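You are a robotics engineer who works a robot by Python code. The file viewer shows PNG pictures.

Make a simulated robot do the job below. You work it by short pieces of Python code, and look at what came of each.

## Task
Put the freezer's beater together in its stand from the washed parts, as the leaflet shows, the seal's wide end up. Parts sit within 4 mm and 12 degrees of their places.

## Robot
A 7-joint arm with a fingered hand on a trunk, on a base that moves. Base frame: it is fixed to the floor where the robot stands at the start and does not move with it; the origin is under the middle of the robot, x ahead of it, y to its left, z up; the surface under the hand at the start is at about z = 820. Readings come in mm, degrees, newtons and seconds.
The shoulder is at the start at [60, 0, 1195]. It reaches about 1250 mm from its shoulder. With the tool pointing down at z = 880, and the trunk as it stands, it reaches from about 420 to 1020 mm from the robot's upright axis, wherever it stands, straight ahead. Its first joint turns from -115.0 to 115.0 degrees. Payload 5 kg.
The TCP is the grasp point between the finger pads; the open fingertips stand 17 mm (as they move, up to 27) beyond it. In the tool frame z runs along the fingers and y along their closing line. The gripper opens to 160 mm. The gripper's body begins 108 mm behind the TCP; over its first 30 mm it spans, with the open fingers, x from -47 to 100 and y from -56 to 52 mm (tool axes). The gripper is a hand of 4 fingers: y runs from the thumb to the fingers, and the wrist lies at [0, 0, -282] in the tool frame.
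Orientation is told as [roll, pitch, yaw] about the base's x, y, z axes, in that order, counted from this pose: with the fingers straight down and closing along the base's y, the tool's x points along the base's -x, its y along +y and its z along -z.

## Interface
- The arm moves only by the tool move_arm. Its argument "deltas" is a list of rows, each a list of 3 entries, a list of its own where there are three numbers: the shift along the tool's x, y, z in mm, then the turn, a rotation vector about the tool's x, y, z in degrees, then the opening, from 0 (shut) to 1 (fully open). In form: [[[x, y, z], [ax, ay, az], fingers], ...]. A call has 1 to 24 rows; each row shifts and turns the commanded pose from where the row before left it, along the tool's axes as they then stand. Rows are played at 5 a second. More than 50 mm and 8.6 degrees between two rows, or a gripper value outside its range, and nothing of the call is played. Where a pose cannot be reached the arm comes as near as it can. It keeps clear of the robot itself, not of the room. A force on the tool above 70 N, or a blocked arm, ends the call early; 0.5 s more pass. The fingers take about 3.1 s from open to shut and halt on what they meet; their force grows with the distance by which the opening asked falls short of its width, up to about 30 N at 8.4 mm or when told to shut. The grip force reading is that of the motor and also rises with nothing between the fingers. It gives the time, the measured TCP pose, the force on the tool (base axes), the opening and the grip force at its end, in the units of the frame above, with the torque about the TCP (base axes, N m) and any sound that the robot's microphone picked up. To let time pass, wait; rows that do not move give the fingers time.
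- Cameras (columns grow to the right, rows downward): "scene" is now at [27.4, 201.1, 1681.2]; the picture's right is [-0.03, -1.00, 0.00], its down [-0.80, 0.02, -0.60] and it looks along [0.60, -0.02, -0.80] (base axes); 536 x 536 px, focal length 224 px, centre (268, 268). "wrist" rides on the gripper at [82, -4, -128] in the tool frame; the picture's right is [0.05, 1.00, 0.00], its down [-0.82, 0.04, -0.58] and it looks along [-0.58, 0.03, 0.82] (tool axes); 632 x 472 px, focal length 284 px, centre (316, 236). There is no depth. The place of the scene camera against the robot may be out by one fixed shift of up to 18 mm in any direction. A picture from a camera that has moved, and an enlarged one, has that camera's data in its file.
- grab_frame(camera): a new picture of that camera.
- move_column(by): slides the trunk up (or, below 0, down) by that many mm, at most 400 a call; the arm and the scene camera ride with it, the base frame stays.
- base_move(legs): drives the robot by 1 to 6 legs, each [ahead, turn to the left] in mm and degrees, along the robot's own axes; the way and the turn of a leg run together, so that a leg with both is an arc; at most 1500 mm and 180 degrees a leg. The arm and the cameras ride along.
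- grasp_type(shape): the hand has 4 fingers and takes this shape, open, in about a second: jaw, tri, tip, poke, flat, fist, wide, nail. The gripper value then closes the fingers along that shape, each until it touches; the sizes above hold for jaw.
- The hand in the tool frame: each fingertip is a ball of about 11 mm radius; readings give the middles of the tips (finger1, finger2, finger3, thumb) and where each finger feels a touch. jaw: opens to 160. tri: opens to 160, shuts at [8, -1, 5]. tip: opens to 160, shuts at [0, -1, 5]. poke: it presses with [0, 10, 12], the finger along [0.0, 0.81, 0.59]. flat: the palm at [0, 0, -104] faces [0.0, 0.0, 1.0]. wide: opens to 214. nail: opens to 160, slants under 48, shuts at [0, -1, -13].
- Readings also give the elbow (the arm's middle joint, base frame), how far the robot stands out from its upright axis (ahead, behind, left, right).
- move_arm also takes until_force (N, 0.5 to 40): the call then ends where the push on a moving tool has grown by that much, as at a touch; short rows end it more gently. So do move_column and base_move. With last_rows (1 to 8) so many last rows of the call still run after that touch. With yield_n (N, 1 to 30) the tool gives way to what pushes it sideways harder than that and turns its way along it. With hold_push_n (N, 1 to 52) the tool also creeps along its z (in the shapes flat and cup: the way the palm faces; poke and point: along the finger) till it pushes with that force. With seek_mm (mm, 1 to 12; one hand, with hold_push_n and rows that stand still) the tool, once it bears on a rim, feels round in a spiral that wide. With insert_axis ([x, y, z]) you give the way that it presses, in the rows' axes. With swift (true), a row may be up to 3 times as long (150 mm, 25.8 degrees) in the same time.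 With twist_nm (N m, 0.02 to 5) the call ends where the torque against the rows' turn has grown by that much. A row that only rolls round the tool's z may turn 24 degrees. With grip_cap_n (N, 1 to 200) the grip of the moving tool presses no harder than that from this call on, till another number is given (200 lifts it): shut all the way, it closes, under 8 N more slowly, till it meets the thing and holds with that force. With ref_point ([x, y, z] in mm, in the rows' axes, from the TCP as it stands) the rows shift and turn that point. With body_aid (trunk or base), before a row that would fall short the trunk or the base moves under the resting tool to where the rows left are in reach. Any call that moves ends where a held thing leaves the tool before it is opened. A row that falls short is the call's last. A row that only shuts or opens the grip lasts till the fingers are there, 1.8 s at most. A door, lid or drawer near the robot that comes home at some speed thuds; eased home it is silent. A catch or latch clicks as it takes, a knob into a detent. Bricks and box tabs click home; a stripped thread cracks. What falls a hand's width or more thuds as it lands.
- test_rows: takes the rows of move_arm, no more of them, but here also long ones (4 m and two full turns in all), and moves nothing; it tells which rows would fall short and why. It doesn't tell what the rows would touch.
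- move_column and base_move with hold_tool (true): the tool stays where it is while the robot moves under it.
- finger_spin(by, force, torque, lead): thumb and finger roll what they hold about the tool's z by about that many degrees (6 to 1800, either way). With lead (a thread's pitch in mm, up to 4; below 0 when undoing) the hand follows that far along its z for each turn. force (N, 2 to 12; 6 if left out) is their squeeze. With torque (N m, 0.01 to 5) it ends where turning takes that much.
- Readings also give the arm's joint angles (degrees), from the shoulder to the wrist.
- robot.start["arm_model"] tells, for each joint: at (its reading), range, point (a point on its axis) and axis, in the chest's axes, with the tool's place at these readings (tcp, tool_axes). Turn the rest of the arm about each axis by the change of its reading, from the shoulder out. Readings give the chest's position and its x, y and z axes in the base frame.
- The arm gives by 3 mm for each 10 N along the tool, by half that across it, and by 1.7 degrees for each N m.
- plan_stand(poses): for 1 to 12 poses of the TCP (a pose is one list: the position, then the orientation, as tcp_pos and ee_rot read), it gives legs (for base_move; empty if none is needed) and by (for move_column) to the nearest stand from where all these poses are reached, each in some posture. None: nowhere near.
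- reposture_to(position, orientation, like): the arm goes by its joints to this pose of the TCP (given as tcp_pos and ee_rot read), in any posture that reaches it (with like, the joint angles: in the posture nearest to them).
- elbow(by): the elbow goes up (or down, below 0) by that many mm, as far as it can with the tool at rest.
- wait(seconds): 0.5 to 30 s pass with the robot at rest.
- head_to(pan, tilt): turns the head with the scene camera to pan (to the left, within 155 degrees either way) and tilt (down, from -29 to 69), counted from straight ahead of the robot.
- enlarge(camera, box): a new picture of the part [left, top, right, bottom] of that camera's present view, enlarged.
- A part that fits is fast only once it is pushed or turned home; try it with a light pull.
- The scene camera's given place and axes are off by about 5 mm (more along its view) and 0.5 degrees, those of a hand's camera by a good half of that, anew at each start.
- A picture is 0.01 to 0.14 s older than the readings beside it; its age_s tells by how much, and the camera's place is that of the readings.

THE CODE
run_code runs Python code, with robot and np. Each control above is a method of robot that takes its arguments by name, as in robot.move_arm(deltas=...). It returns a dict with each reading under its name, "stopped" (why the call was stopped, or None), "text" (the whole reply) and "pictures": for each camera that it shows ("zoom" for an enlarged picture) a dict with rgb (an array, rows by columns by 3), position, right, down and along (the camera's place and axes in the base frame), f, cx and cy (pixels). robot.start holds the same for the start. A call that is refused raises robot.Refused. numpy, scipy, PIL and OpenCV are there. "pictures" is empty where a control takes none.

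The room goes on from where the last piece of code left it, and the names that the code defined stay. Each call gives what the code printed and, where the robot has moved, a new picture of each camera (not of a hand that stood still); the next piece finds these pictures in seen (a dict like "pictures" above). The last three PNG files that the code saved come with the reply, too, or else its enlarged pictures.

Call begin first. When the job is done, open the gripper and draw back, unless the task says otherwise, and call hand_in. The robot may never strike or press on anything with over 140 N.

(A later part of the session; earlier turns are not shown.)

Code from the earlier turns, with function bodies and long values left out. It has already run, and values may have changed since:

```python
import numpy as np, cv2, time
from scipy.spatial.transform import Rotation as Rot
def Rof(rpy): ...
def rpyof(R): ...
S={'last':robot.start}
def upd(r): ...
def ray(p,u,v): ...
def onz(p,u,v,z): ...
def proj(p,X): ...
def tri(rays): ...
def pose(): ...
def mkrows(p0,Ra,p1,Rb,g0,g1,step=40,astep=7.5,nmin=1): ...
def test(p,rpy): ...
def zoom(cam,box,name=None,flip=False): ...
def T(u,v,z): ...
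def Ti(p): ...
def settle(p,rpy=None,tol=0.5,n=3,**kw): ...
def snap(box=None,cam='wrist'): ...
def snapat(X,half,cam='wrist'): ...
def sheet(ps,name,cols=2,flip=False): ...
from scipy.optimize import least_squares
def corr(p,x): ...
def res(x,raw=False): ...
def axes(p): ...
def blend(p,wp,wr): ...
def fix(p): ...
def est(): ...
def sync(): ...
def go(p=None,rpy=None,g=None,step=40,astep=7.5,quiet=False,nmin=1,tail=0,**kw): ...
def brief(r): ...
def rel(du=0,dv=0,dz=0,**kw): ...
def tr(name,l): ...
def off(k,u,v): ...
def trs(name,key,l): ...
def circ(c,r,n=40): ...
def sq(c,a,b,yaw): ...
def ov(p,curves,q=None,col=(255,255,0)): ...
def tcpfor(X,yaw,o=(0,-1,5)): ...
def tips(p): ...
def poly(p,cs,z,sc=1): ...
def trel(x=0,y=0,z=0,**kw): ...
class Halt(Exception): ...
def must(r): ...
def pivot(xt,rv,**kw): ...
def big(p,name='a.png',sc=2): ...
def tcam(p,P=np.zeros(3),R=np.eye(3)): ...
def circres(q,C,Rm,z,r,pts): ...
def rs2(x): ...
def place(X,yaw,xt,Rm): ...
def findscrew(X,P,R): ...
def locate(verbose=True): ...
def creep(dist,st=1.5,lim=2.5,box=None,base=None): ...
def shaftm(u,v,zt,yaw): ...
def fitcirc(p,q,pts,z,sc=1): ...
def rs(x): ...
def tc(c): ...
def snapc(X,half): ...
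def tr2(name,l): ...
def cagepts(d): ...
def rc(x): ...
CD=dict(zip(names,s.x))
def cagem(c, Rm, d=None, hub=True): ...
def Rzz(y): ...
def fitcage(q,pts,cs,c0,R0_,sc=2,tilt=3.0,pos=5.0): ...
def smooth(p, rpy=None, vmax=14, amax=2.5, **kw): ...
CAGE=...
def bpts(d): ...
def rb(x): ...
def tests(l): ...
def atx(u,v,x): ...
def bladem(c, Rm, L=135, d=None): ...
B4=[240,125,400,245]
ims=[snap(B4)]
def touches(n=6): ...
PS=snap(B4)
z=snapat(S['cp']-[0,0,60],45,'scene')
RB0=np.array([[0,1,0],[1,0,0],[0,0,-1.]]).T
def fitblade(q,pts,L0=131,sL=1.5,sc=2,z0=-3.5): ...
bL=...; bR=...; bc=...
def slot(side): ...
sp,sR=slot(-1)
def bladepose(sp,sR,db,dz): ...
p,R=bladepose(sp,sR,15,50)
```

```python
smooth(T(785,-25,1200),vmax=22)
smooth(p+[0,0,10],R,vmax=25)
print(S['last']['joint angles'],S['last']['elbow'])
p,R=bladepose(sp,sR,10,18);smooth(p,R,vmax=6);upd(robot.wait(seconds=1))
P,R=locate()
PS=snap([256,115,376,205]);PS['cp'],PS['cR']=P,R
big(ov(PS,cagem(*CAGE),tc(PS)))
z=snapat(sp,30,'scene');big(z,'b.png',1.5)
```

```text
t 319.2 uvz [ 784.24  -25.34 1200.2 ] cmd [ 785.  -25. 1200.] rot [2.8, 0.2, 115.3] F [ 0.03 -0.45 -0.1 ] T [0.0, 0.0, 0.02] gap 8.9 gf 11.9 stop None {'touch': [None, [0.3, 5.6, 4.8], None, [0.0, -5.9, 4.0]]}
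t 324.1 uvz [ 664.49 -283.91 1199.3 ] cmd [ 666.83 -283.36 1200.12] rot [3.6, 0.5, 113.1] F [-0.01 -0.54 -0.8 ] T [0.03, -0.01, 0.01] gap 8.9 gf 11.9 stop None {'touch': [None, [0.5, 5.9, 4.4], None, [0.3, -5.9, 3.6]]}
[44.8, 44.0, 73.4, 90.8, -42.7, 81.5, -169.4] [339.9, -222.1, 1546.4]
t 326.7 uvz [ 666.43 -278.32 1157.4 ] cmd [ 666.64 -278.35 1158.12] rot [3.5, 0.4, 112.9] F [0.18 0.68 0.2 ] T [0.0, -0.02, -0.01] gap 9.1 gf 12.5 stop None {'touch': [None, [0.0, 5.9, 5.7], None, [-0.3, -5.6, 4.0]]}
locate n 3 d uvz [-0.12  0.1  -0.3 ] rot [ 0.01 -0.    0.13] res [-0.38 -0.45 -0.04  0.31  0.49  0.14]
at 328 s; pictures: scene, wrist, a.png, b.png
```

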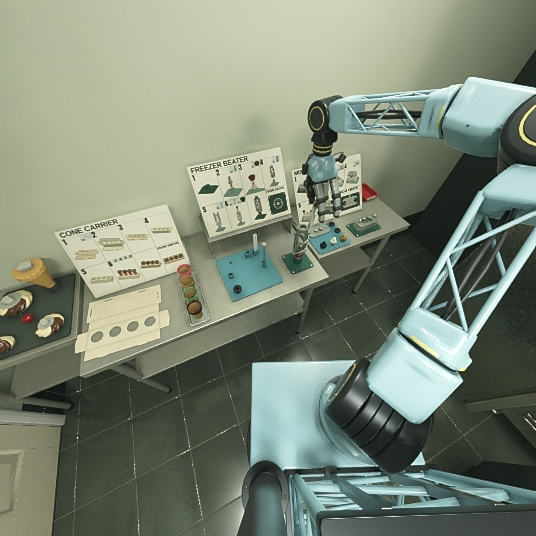

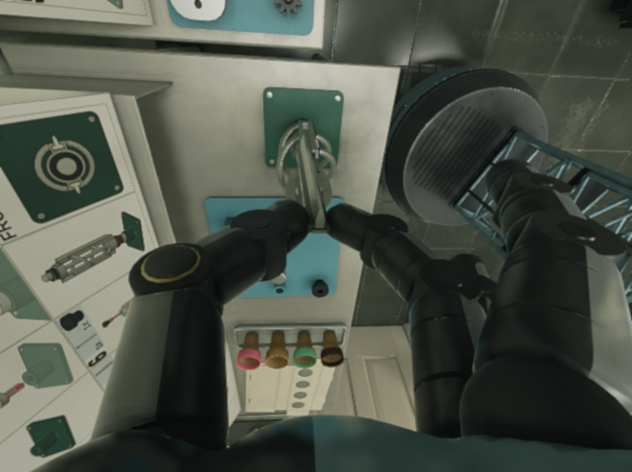

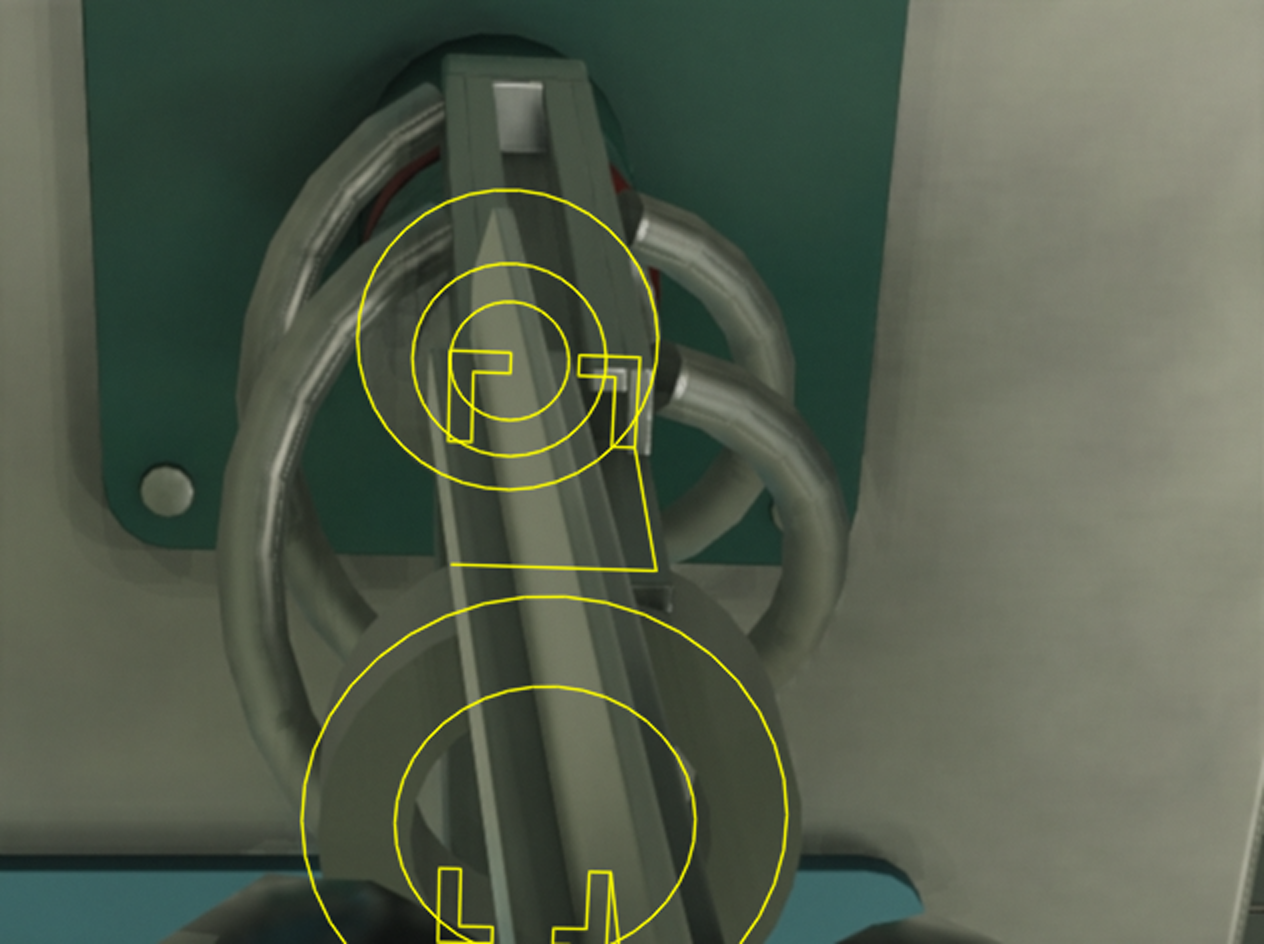

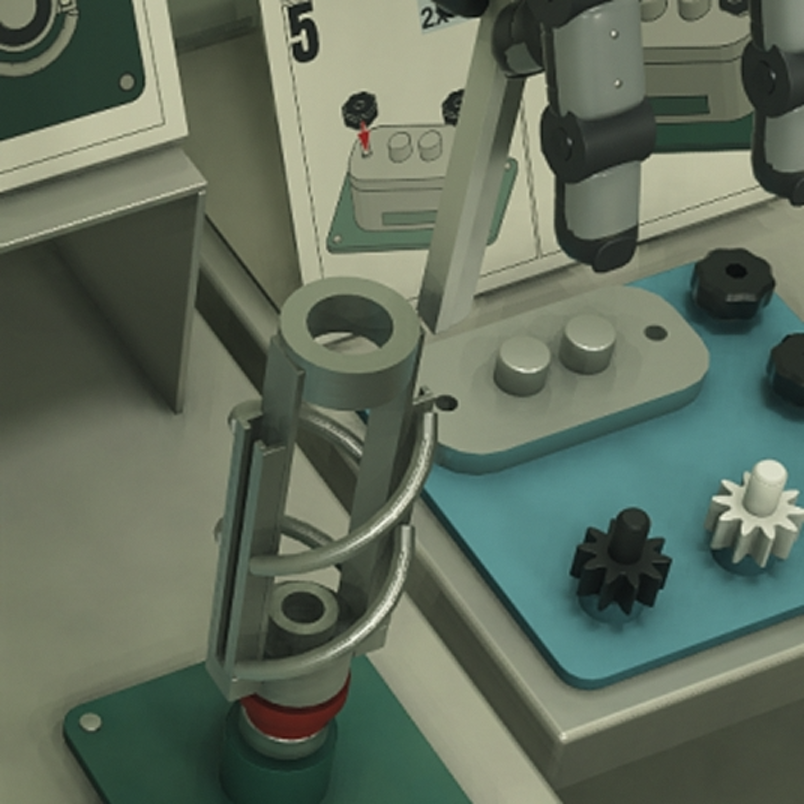

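```python
a=snap(B4);upd(robot.wait(seconds=4));b=snap(B4);touches(4)
print(np.abs(cv2.GaussianBlur(a['rgb'],(5,5),0).astype(float)-cv2.GaussianBlur(b['rgb'],(5,5),0)).max())
def enh(p,g=0.7):
    im=(p['rgb'] if isinstance(p,dict) else p).astype(float);lo,hi=np.percentile(im,[1,99.5]);return (255*np.clip((im-lo)/(hi-lo),0,1)**g).astype(np.uint8)
PS=b;big(enh(b,1));PS2=snap([268,120,348,180]);big(enh(PS2,1),'b.png')
```

```text
touch mean [-0.43  4.97  5.08  0.23 -6.03  4.22] 4 gap 8.5 [None, [-0.4, 5.0, 5.1], None, [0.4, -6.3, 4.0]]
23.0
at 334 s; pictures: scene, wrist, a.png, b.png
```

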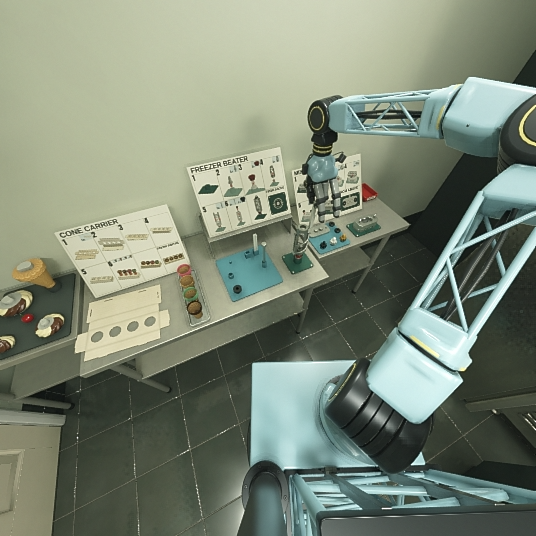

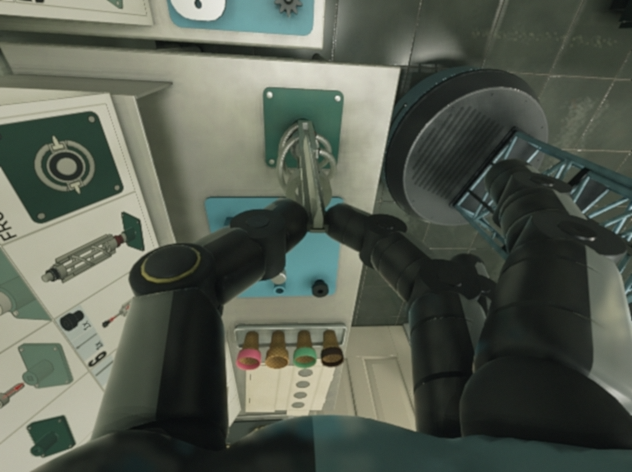

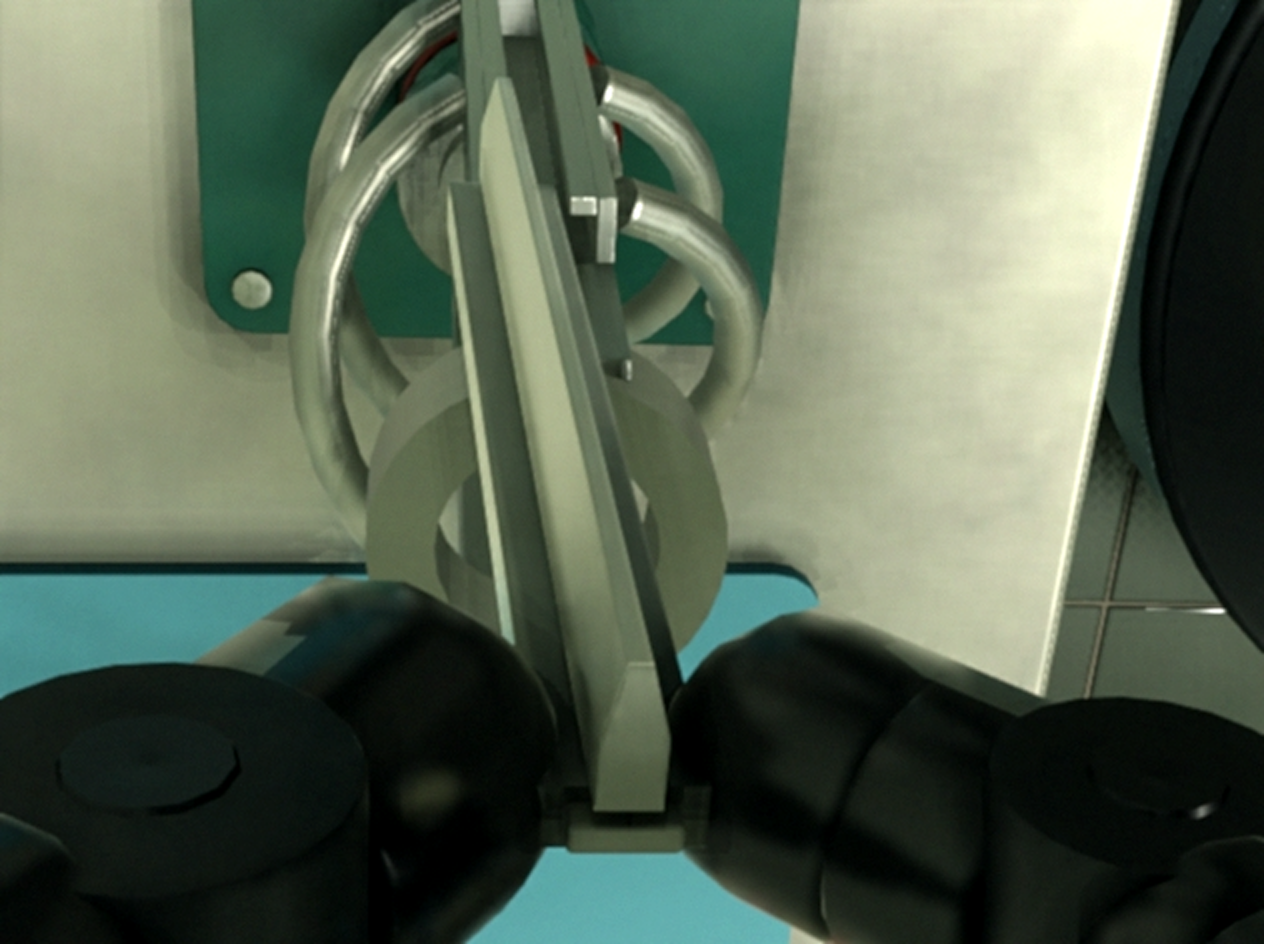

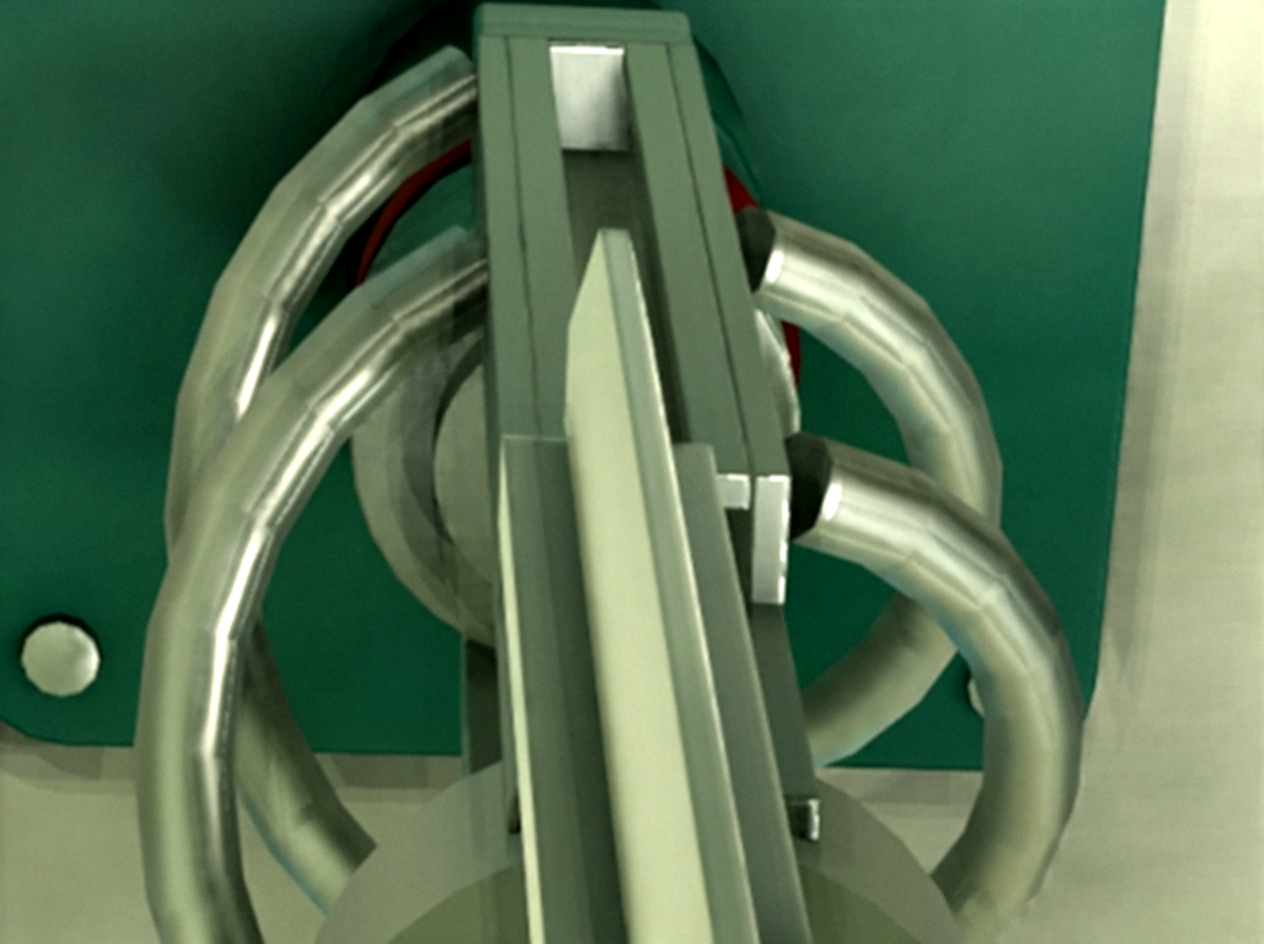

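```python
B5=[268,120,348,180]
ims=[]
for i in range(8):
    r=upd(robot.wait(seconds=1.0));p_=snap(B5);ims.append(enh(p_,1)[60:300,200:440]);print(r['t'],r['finger_gap'],r['grip_force'],r['fingertips'][1],r['fingertips'][3])
sheet(ims,'a.png',4)
```

```text
334.8 8.5 12.2 [0.1, 12.5, 6.0] [-0.2, -16.0, 4.0]
335.8 8.5 12.1 [0.1, 12.5, 6.0] [-0.2, -16.0, 4.0]
336.8 8.5 11.6 [0.1, 12.5, 6.0] [-0.2, -16.0, 4.0]
337.8 8.5 12.4 [0.1, 12.5, 6.0] [-0.2, -16.0, 4.0]
338.8 8.5 12.5 [0.1, 12.5, 6.0] [-0.2, -16.0, 4.0]
339.8 8.5 11.7 [0.1, 12.5, 6.0] [-0.2, -16.0, 4.0]
340.8 8.5 12.2 [0.1, 12.5, 6.0] [-0.2, -16.0, 4.0]
341.8 8.5 12.3 [0.1, 12.5, 6.0] [-0.2, -16.0, 4.0]
at 342 s; pictures: scene, wrist, a.png
```

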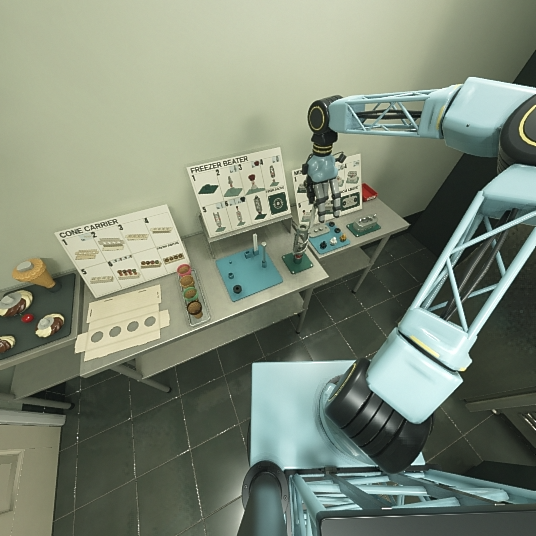

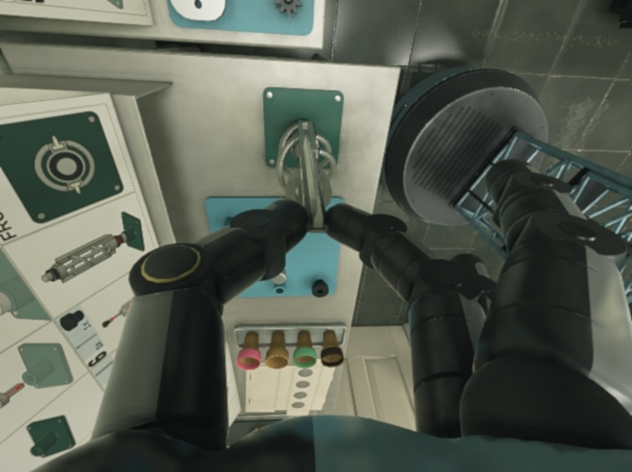

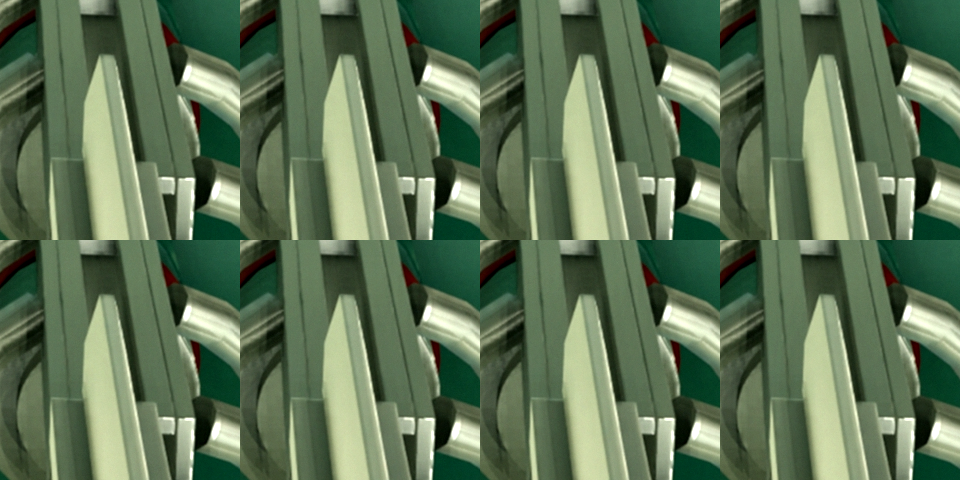

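```python
def conv(uv,pf,pt,sc=2): # pixel of picture pf (shown at sc) -> pixel of pt (at sc)
    return tuple(((np.array(uv)/sc-[pf['cx'],pf['cy']])/pf['f']*pt['f']+[pt['cx'],pt['cy']])*sc)
top={'tf-':(534,784),'tf+':(706,787),'tb-':(537,846),'tb+':(699,850),'ft':(634,661)}
def refit(bot,pic):
    global bc,bR,bL
    pts=dict(top);pts.update({k:conv(v,pic,PS) for k,v in bot.items()})
    bc,bR,bL=fitblade(tcam(PS),pts,L0=131,sL=0.3)
refit({'bf-':(503,436),'bf+':(712,446),'fb':(612,229)},PS2)
P,R=locate()
q=tcam(PS2,P,R)
def seen_in_slot(q,uv,sp,sR,z=0):
    X=onz(q,uv[0]/2,uv[1]/2,sp[2]+z);return sR.T@(X-sp)
for n,uv in dict(outer=(788,476),atbar=(783,603),inner=(757,475),innerbar=(753,602)).items(): print(n,seen_in_slot(q,uv,sp,sR))
print('bar top',seen_in_slot(q,(820,800),sp,sR,CD['zb']-CD['zr']))
print('blade bottom',sR.T@(P+R@(bc-bR[:,2]*bL)-sp))
```

```text
blade [ -3.22   1.02  -3.35   4.07  -0.63   0.11 130.99   2.42] res [ 0.08  0.91  0.8   0.05 -2.88 -0.21  1.31 -1.79  0.58  0.88  0.48 -0.12 -0.61 -0.9   0.22  1.13 -0.02 -1.17  0.15]
locate n 3 d uvz [-0.12  0.08 -0.29] rot [ 0.01 -0.    0.13] res [-0.4  -0.44 -0.01  0.26  0.48  0.17]
outer [10.06  7.48 -0.06]
atbar [10.22 -0.63 -0.06]
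inner [ 8.12  7.47 -0.05]
innerbar [ 8.31 -0.63 -0.05]
bar top [10.44 -1.31 31.05]
blade bottom [-2.03  9.93 17.34]
at 342 s; pictures: 629_zoom.png, 631_zoom.png, 633_zoom.png
```

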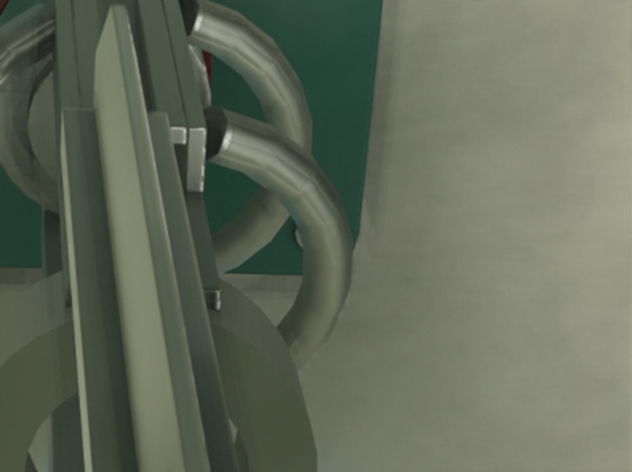

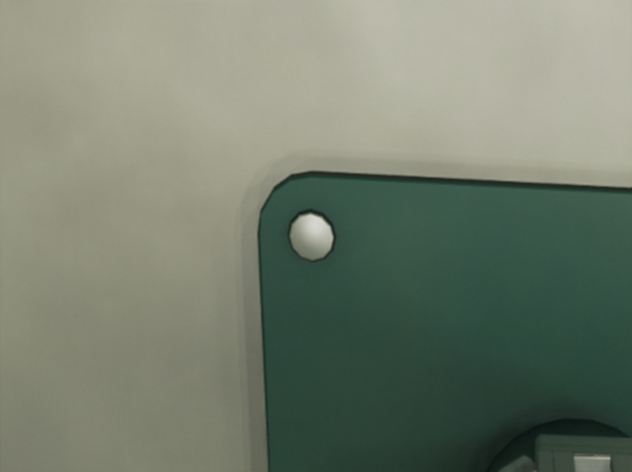

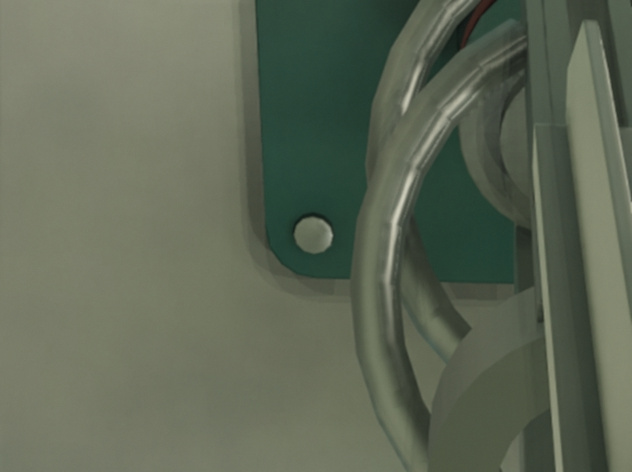

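```python
sp=sp+sR@np.array([1.35,-0.85,0]);sR=Rzz(23.0+180)
dP=P-S['cp']
p,R=bladepose(sp,sR,0.9,7);smooth(p-dP,R,vmax=3);upd(robot.wait(seconds=1))
P,R=locate();print('blade bottom',sR.T@(P+R@(bc-bR[:,2]*bL)-sp))
def slotm(sp,sR):
    A,B,Bo,tw,Al,tl=[CD[k] for k in'A B Bo tw Al tl'.split()];D=Bo-B
    return [sp+np.array([(t*A,0,0),(t*A,D,0),(t*Al,D,0),(t*Al,D-tl,0),(t*(A-tw),D-tl,0),(t*(A-tw),0,0),(t*A,0,0)])@sR.T for t in(-1,1)]
PS2=snap(B5);big(enh(PS2,1),'a.png')
big(ov(enh(PS2,1),slotm(sp,sR)+bladem(P+R@bc,R@bR,bL)[1:2],tcam(PS2,P,R),(255,0,0)),'b.png')
z=snapat(sp,20,'scene');big(z,'c.png',1.5)
```

```text
t 343.5 uvz [ 664.88 -270.71 1148.1 ] cmd [ 664.86 -268.53 1147.81] rot [4.0, 0.3, 112.9] F [-0.26 -0.11 -0.3 ] T [0.02, 0.06, -0.03] gap 8.5 gf 11.9 stop None {'touch': [None, [1.2, 5.7, 4.5], None, [0.2, -5.7, 4.3]]}
locate n 3 d uvz [0.72 0.11 0.11] rot [ 0.02 -0.07 -0.03] res [-0.16  0.04  0.22 -0.21 -0.22  0.22]
blade bottom [-1.    0.82  7.4 ]
at 345 s; pictures: scene, wrist, a.png, b.png, c.png
```

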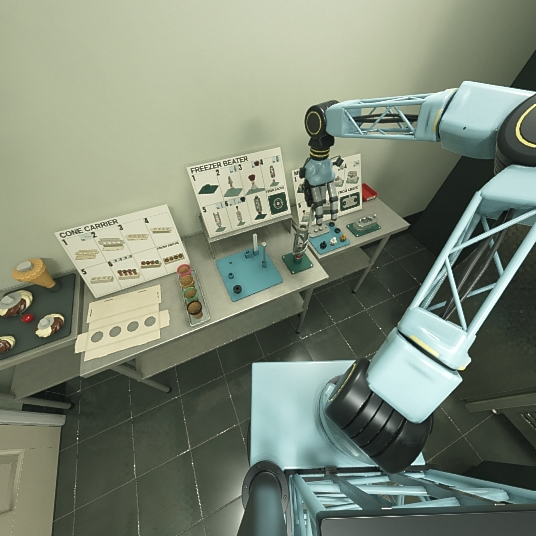

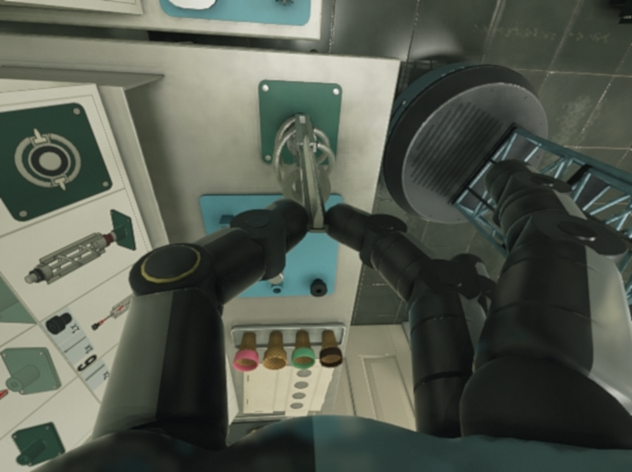

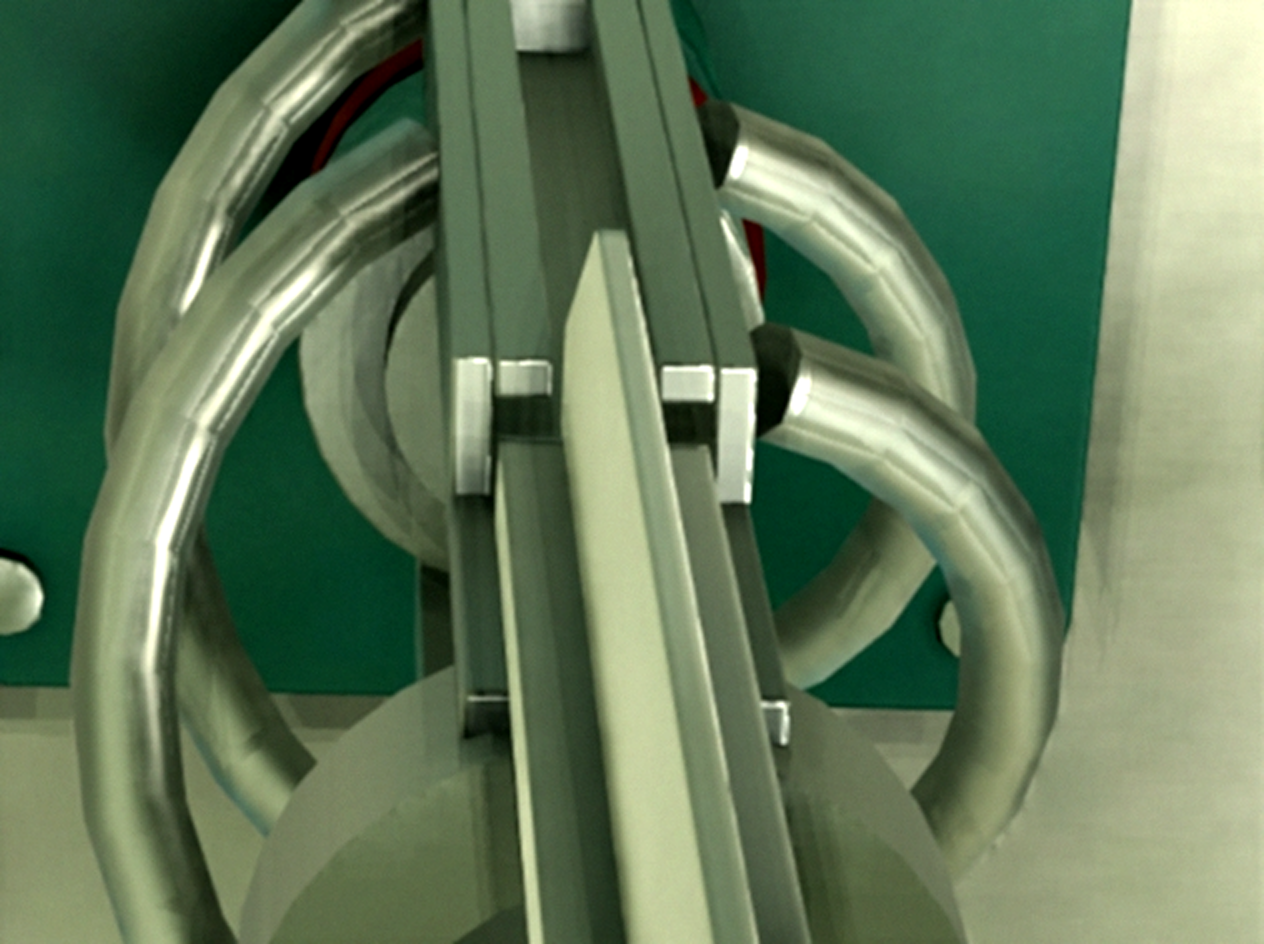

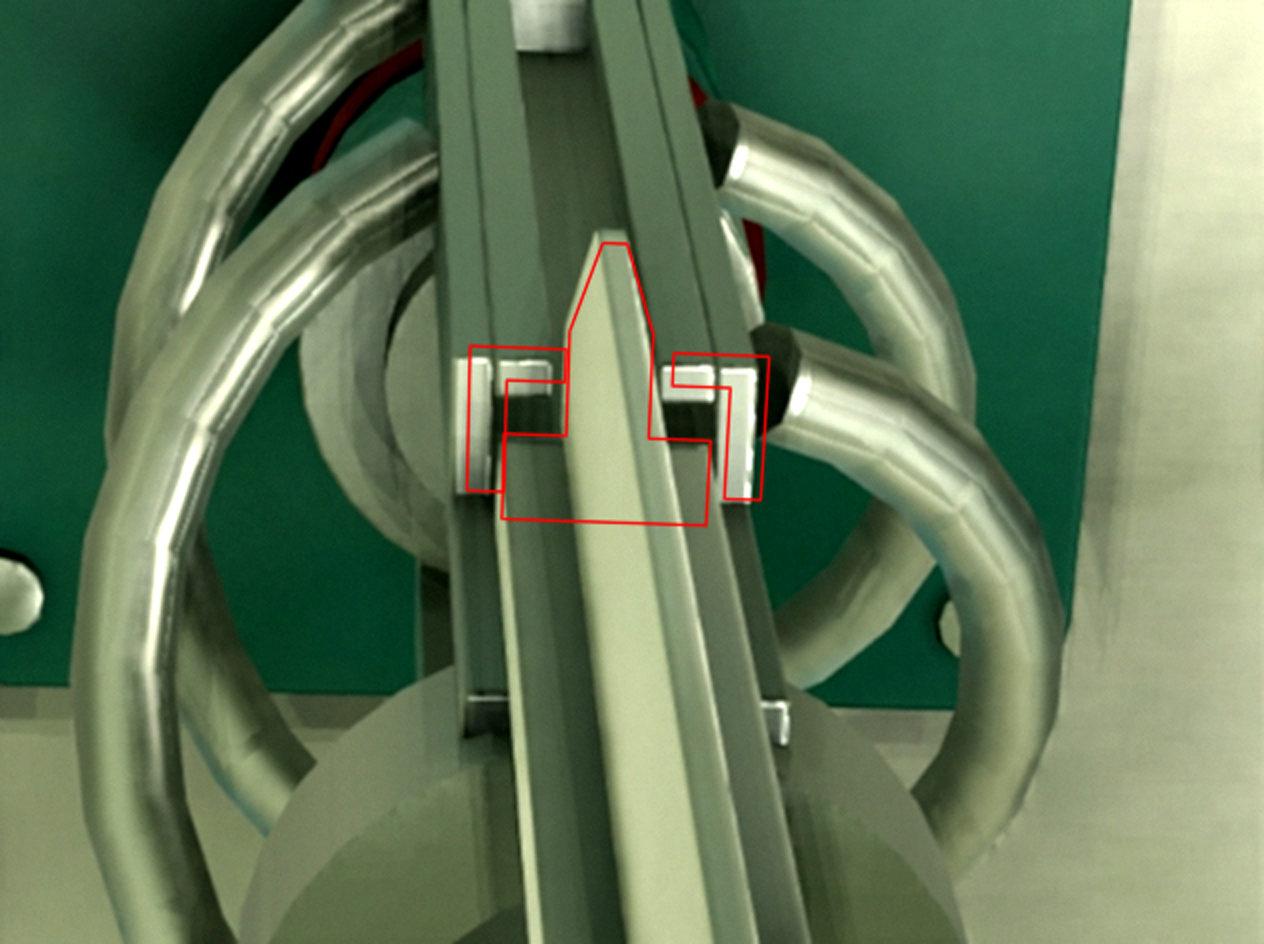

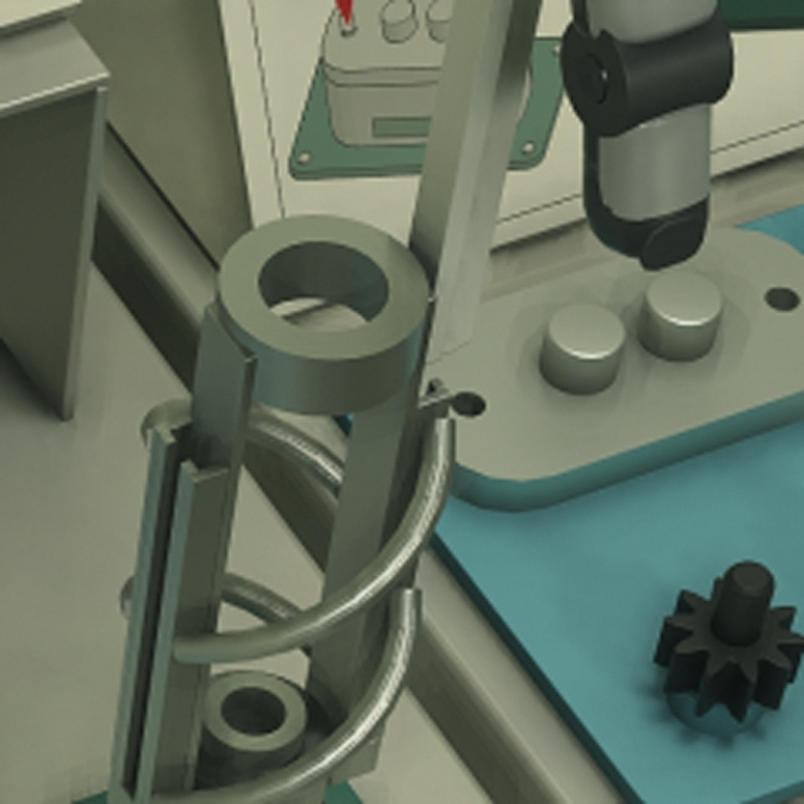

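```python
must(go(S['cp']+sR@np.array([0.3,0,-2]),tail=2))
ims=creep(12,1,lim=1.5,box=B5)
sheet([enh(i,1)[80:340,180:440] for i in ims],'a.png',4)
```

```text
t 345.2 uvz [ 663.92 -270.41 1145.4 ] cmd [ 664.56 -268.53 1145.81] rot [4.0, 0.3, 112.9] F [-0.11 -0.21  0.05] T [0.05, 0.04, -0.03] gap 8.5 gf 11.8 stop None {'touch': [None, [0.3, 5.5, 4.3], None, [-0.3, -6.6, 4.2]]}
z 1144.8 F [ 0.14 -0.29  0.12] T [ 0.02  0.01 -0.01] gap 8.5 []
z 1143.8 F [-0.13 -0.17 -0.22] T [-0.01 -0.01  0.01] gap 8.5 []
z 1142.8 F [-0.1  -0.01 -0.13] T [-0.   -0.01 -0.02] gap 8.6 []
z 1141.8 F [ 0.18 -0.24  0.55] T [-0.02 -0.    0.02] gap 8.6 []
z 1140.8 F [-0.09 -0.29  3.87] T [-0.02 -0.02  0.01] gap 8.8 []
touch
at 350 s; pictures: scene, wrist, a.png
```

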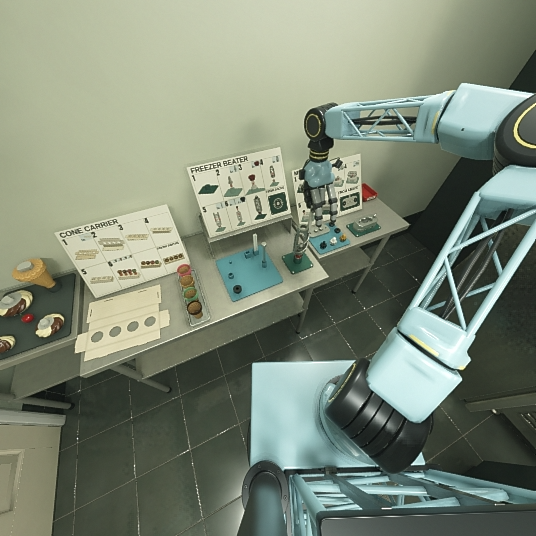

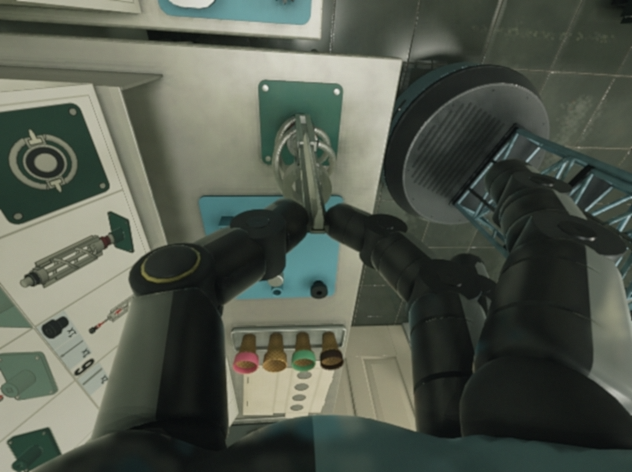

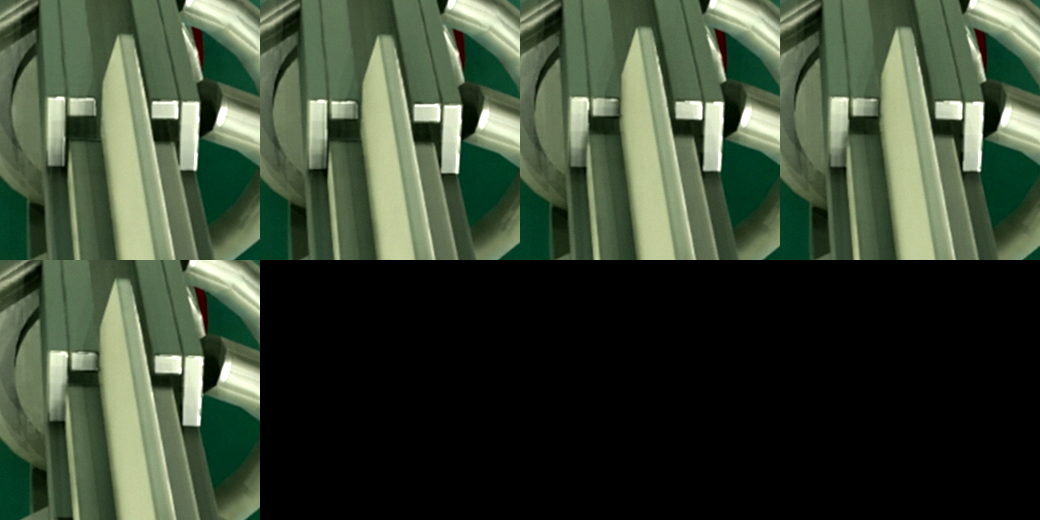

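```python
B6=[286,128,330,161]
a=snap(B6)
must(rel(dz=2,tail=3))
b=snap(B6)
sheet([enh(a,1),enh(b,1)],'a.png')
big(enh(snap(B5),1),'b.png')
```

```text
t 351.2 uvz [ 663.84 -269.83 1142.4 ] cmd [ 664.56 -268.53 1142.81] rot [4.0, 0.3, 112.9] F [-0.01  0.24 -0.12] T [0.03, -0.01, -0.01] gap 8.8 gf 11.8 stop None {'touch': [None, [0.4, 6.3, 5.9], None, [0.2, -6.1, 4.1]]}
at 351 s; pictures: scene, wrist, a.png, b.png
```

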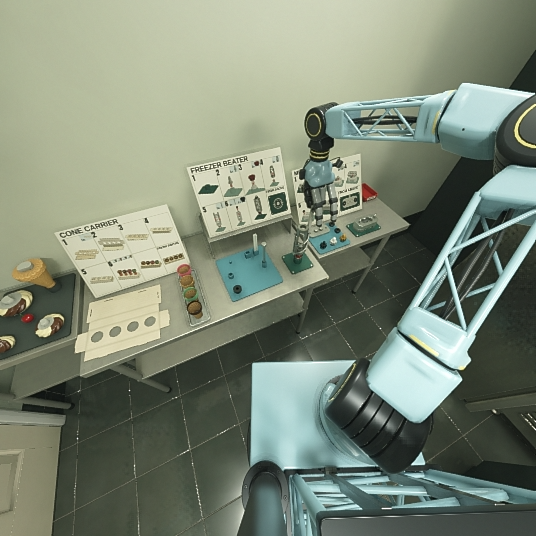

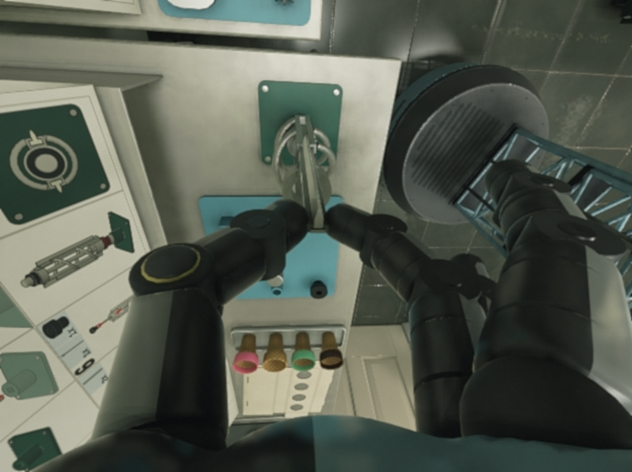

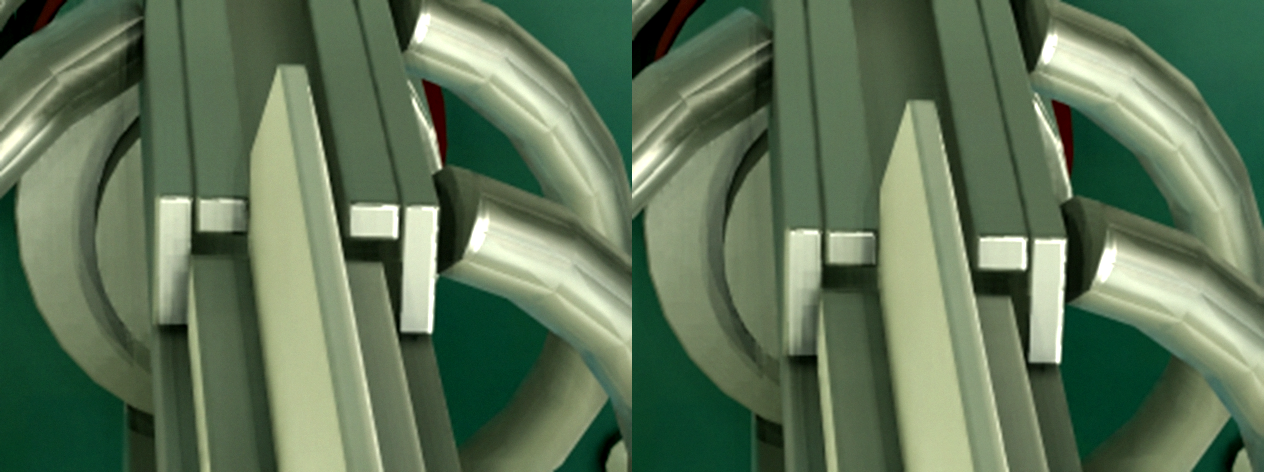

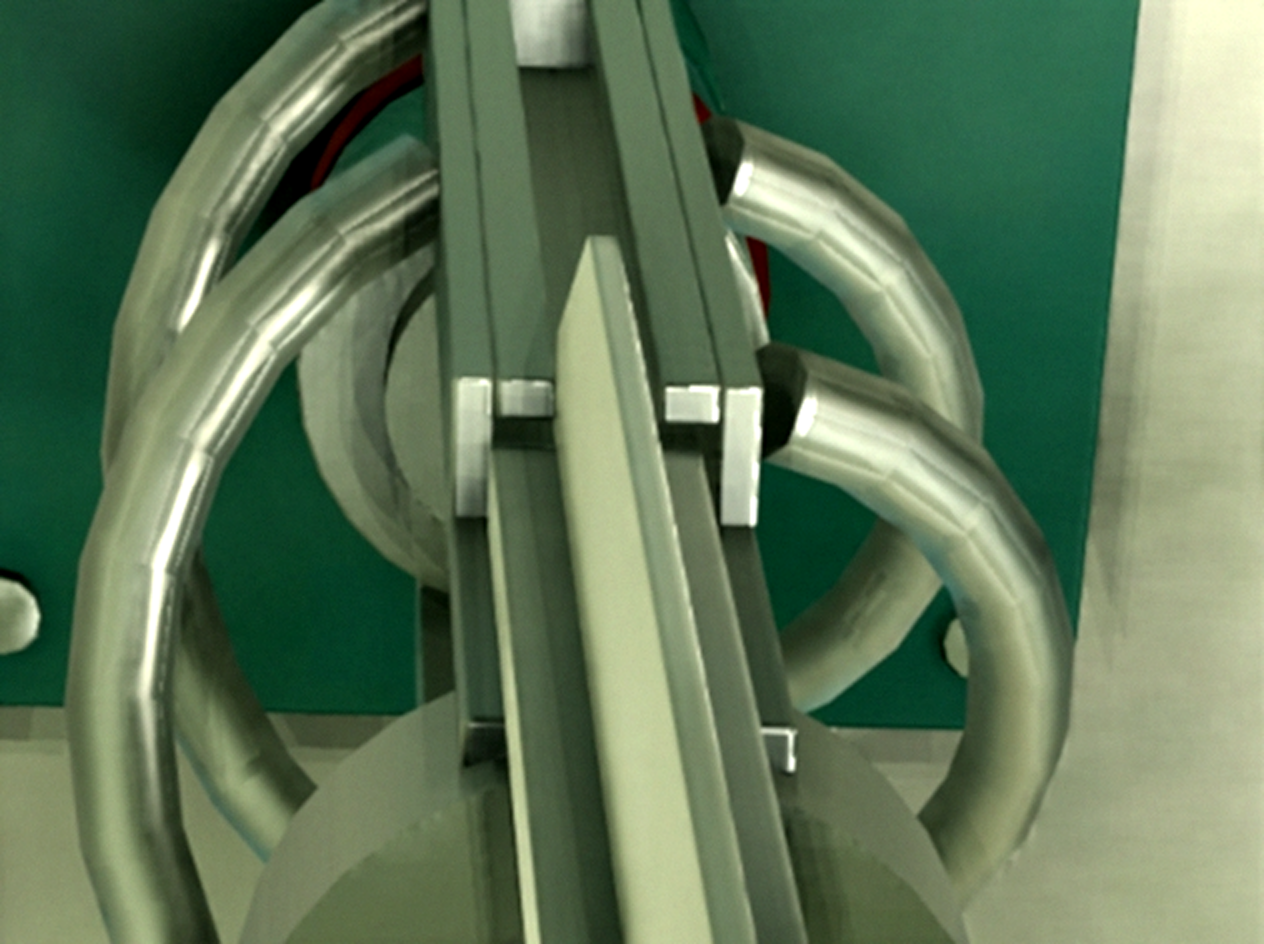

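```python
must(go(S['cp']+sR@np.array([0.75,0.5,0]),tail=3))
ims=[snap(B5)]+creep(8,1,lim=1.5,box=B5)
sheet([enh(i,1)[80:340,180:440] for i in ims],'a.png',4)
```

```text
t 352.1 uvz [ 663.84 -269.83 1142.4 ] cmd [ 663.81 -269.03 1142.81] rot [4.0, 0.3, 112.9] F [-0.07  0.04 -0.4 ] T [0.01, 0.02, 0.0] gap 8.8 gf 11.7 stop None {'touch': [None, [-0.4, 6.0, 4.8], None, [1.2, -6.1, 4.3]]}
z 1141.8 F [-0.19 -0.11  1.42] T [-0.01  0.04 -0.01] gap 8.8 []
z 1140.8 F [-0.27 -0.25  2.47] T [ 0.01 -0.   -0.04] gap 8.8 []
touch
at 354 s; pictures: scene, wrist, a.png
```

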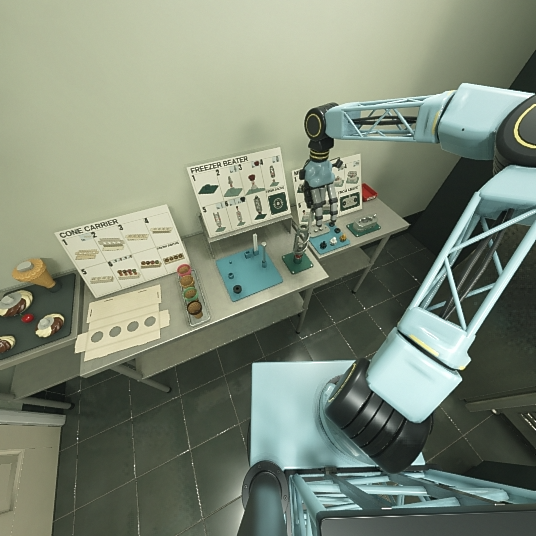

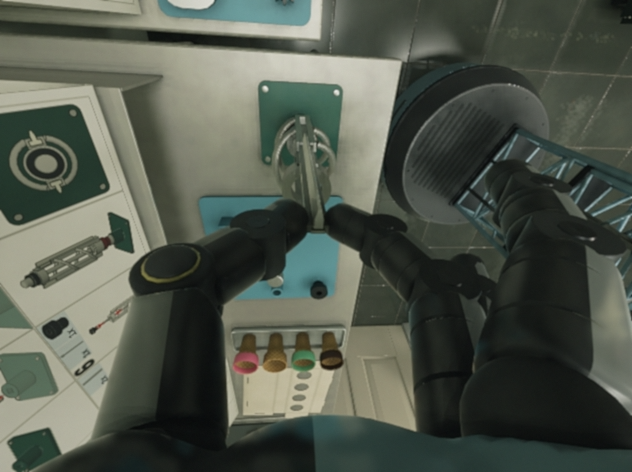

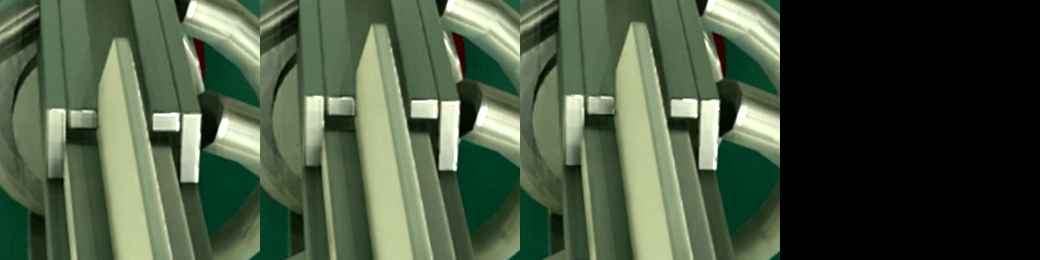

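```python
must(rel(dz=2.5,tail=2))
ims=[snap(B5)]
must(go(S['cp']+sR@np.array([0.6,0.2,0]),tail=3));ims.append(snap(B5))
sheet([cv2.resize(enh(i,1)[100:300,200:420],None,fx=3,fy=3,interpolation=cv2.INTER_CUBIC) for i in ims],'a.png',2)
```

```text
t 355.1 uvz [ 664.05 -270.36 1142.4 ] cmd [ 663.81 -269.03 1143.31] rot [4.0, 0.3, 112.9] F [0.42 0.27 0.18] T [0.03, -0.02, 0.0] gap 8.8 gf 12.1 stop None {'touch': [None, [-0.2, 5.7, 5.0], None, [0.1, -6.6, 4.8]]}
t 356.0 uvz [ 663.12 -269.74 1143.8 ] cmd [ 663.21 -269.23 1143.31] rot [4.0, 0.3, 112.9] F [-0.13 -0.03 -0.24] T [0.02, -0.03, -0.03] gap 8.8 gf 12.3 stop None {'touch': [None, [0.5, 6.3, 5.3], None, [0.4, -6.6, 3.1]]}
at 356 s; pictures: scene, wrist, a.png
```

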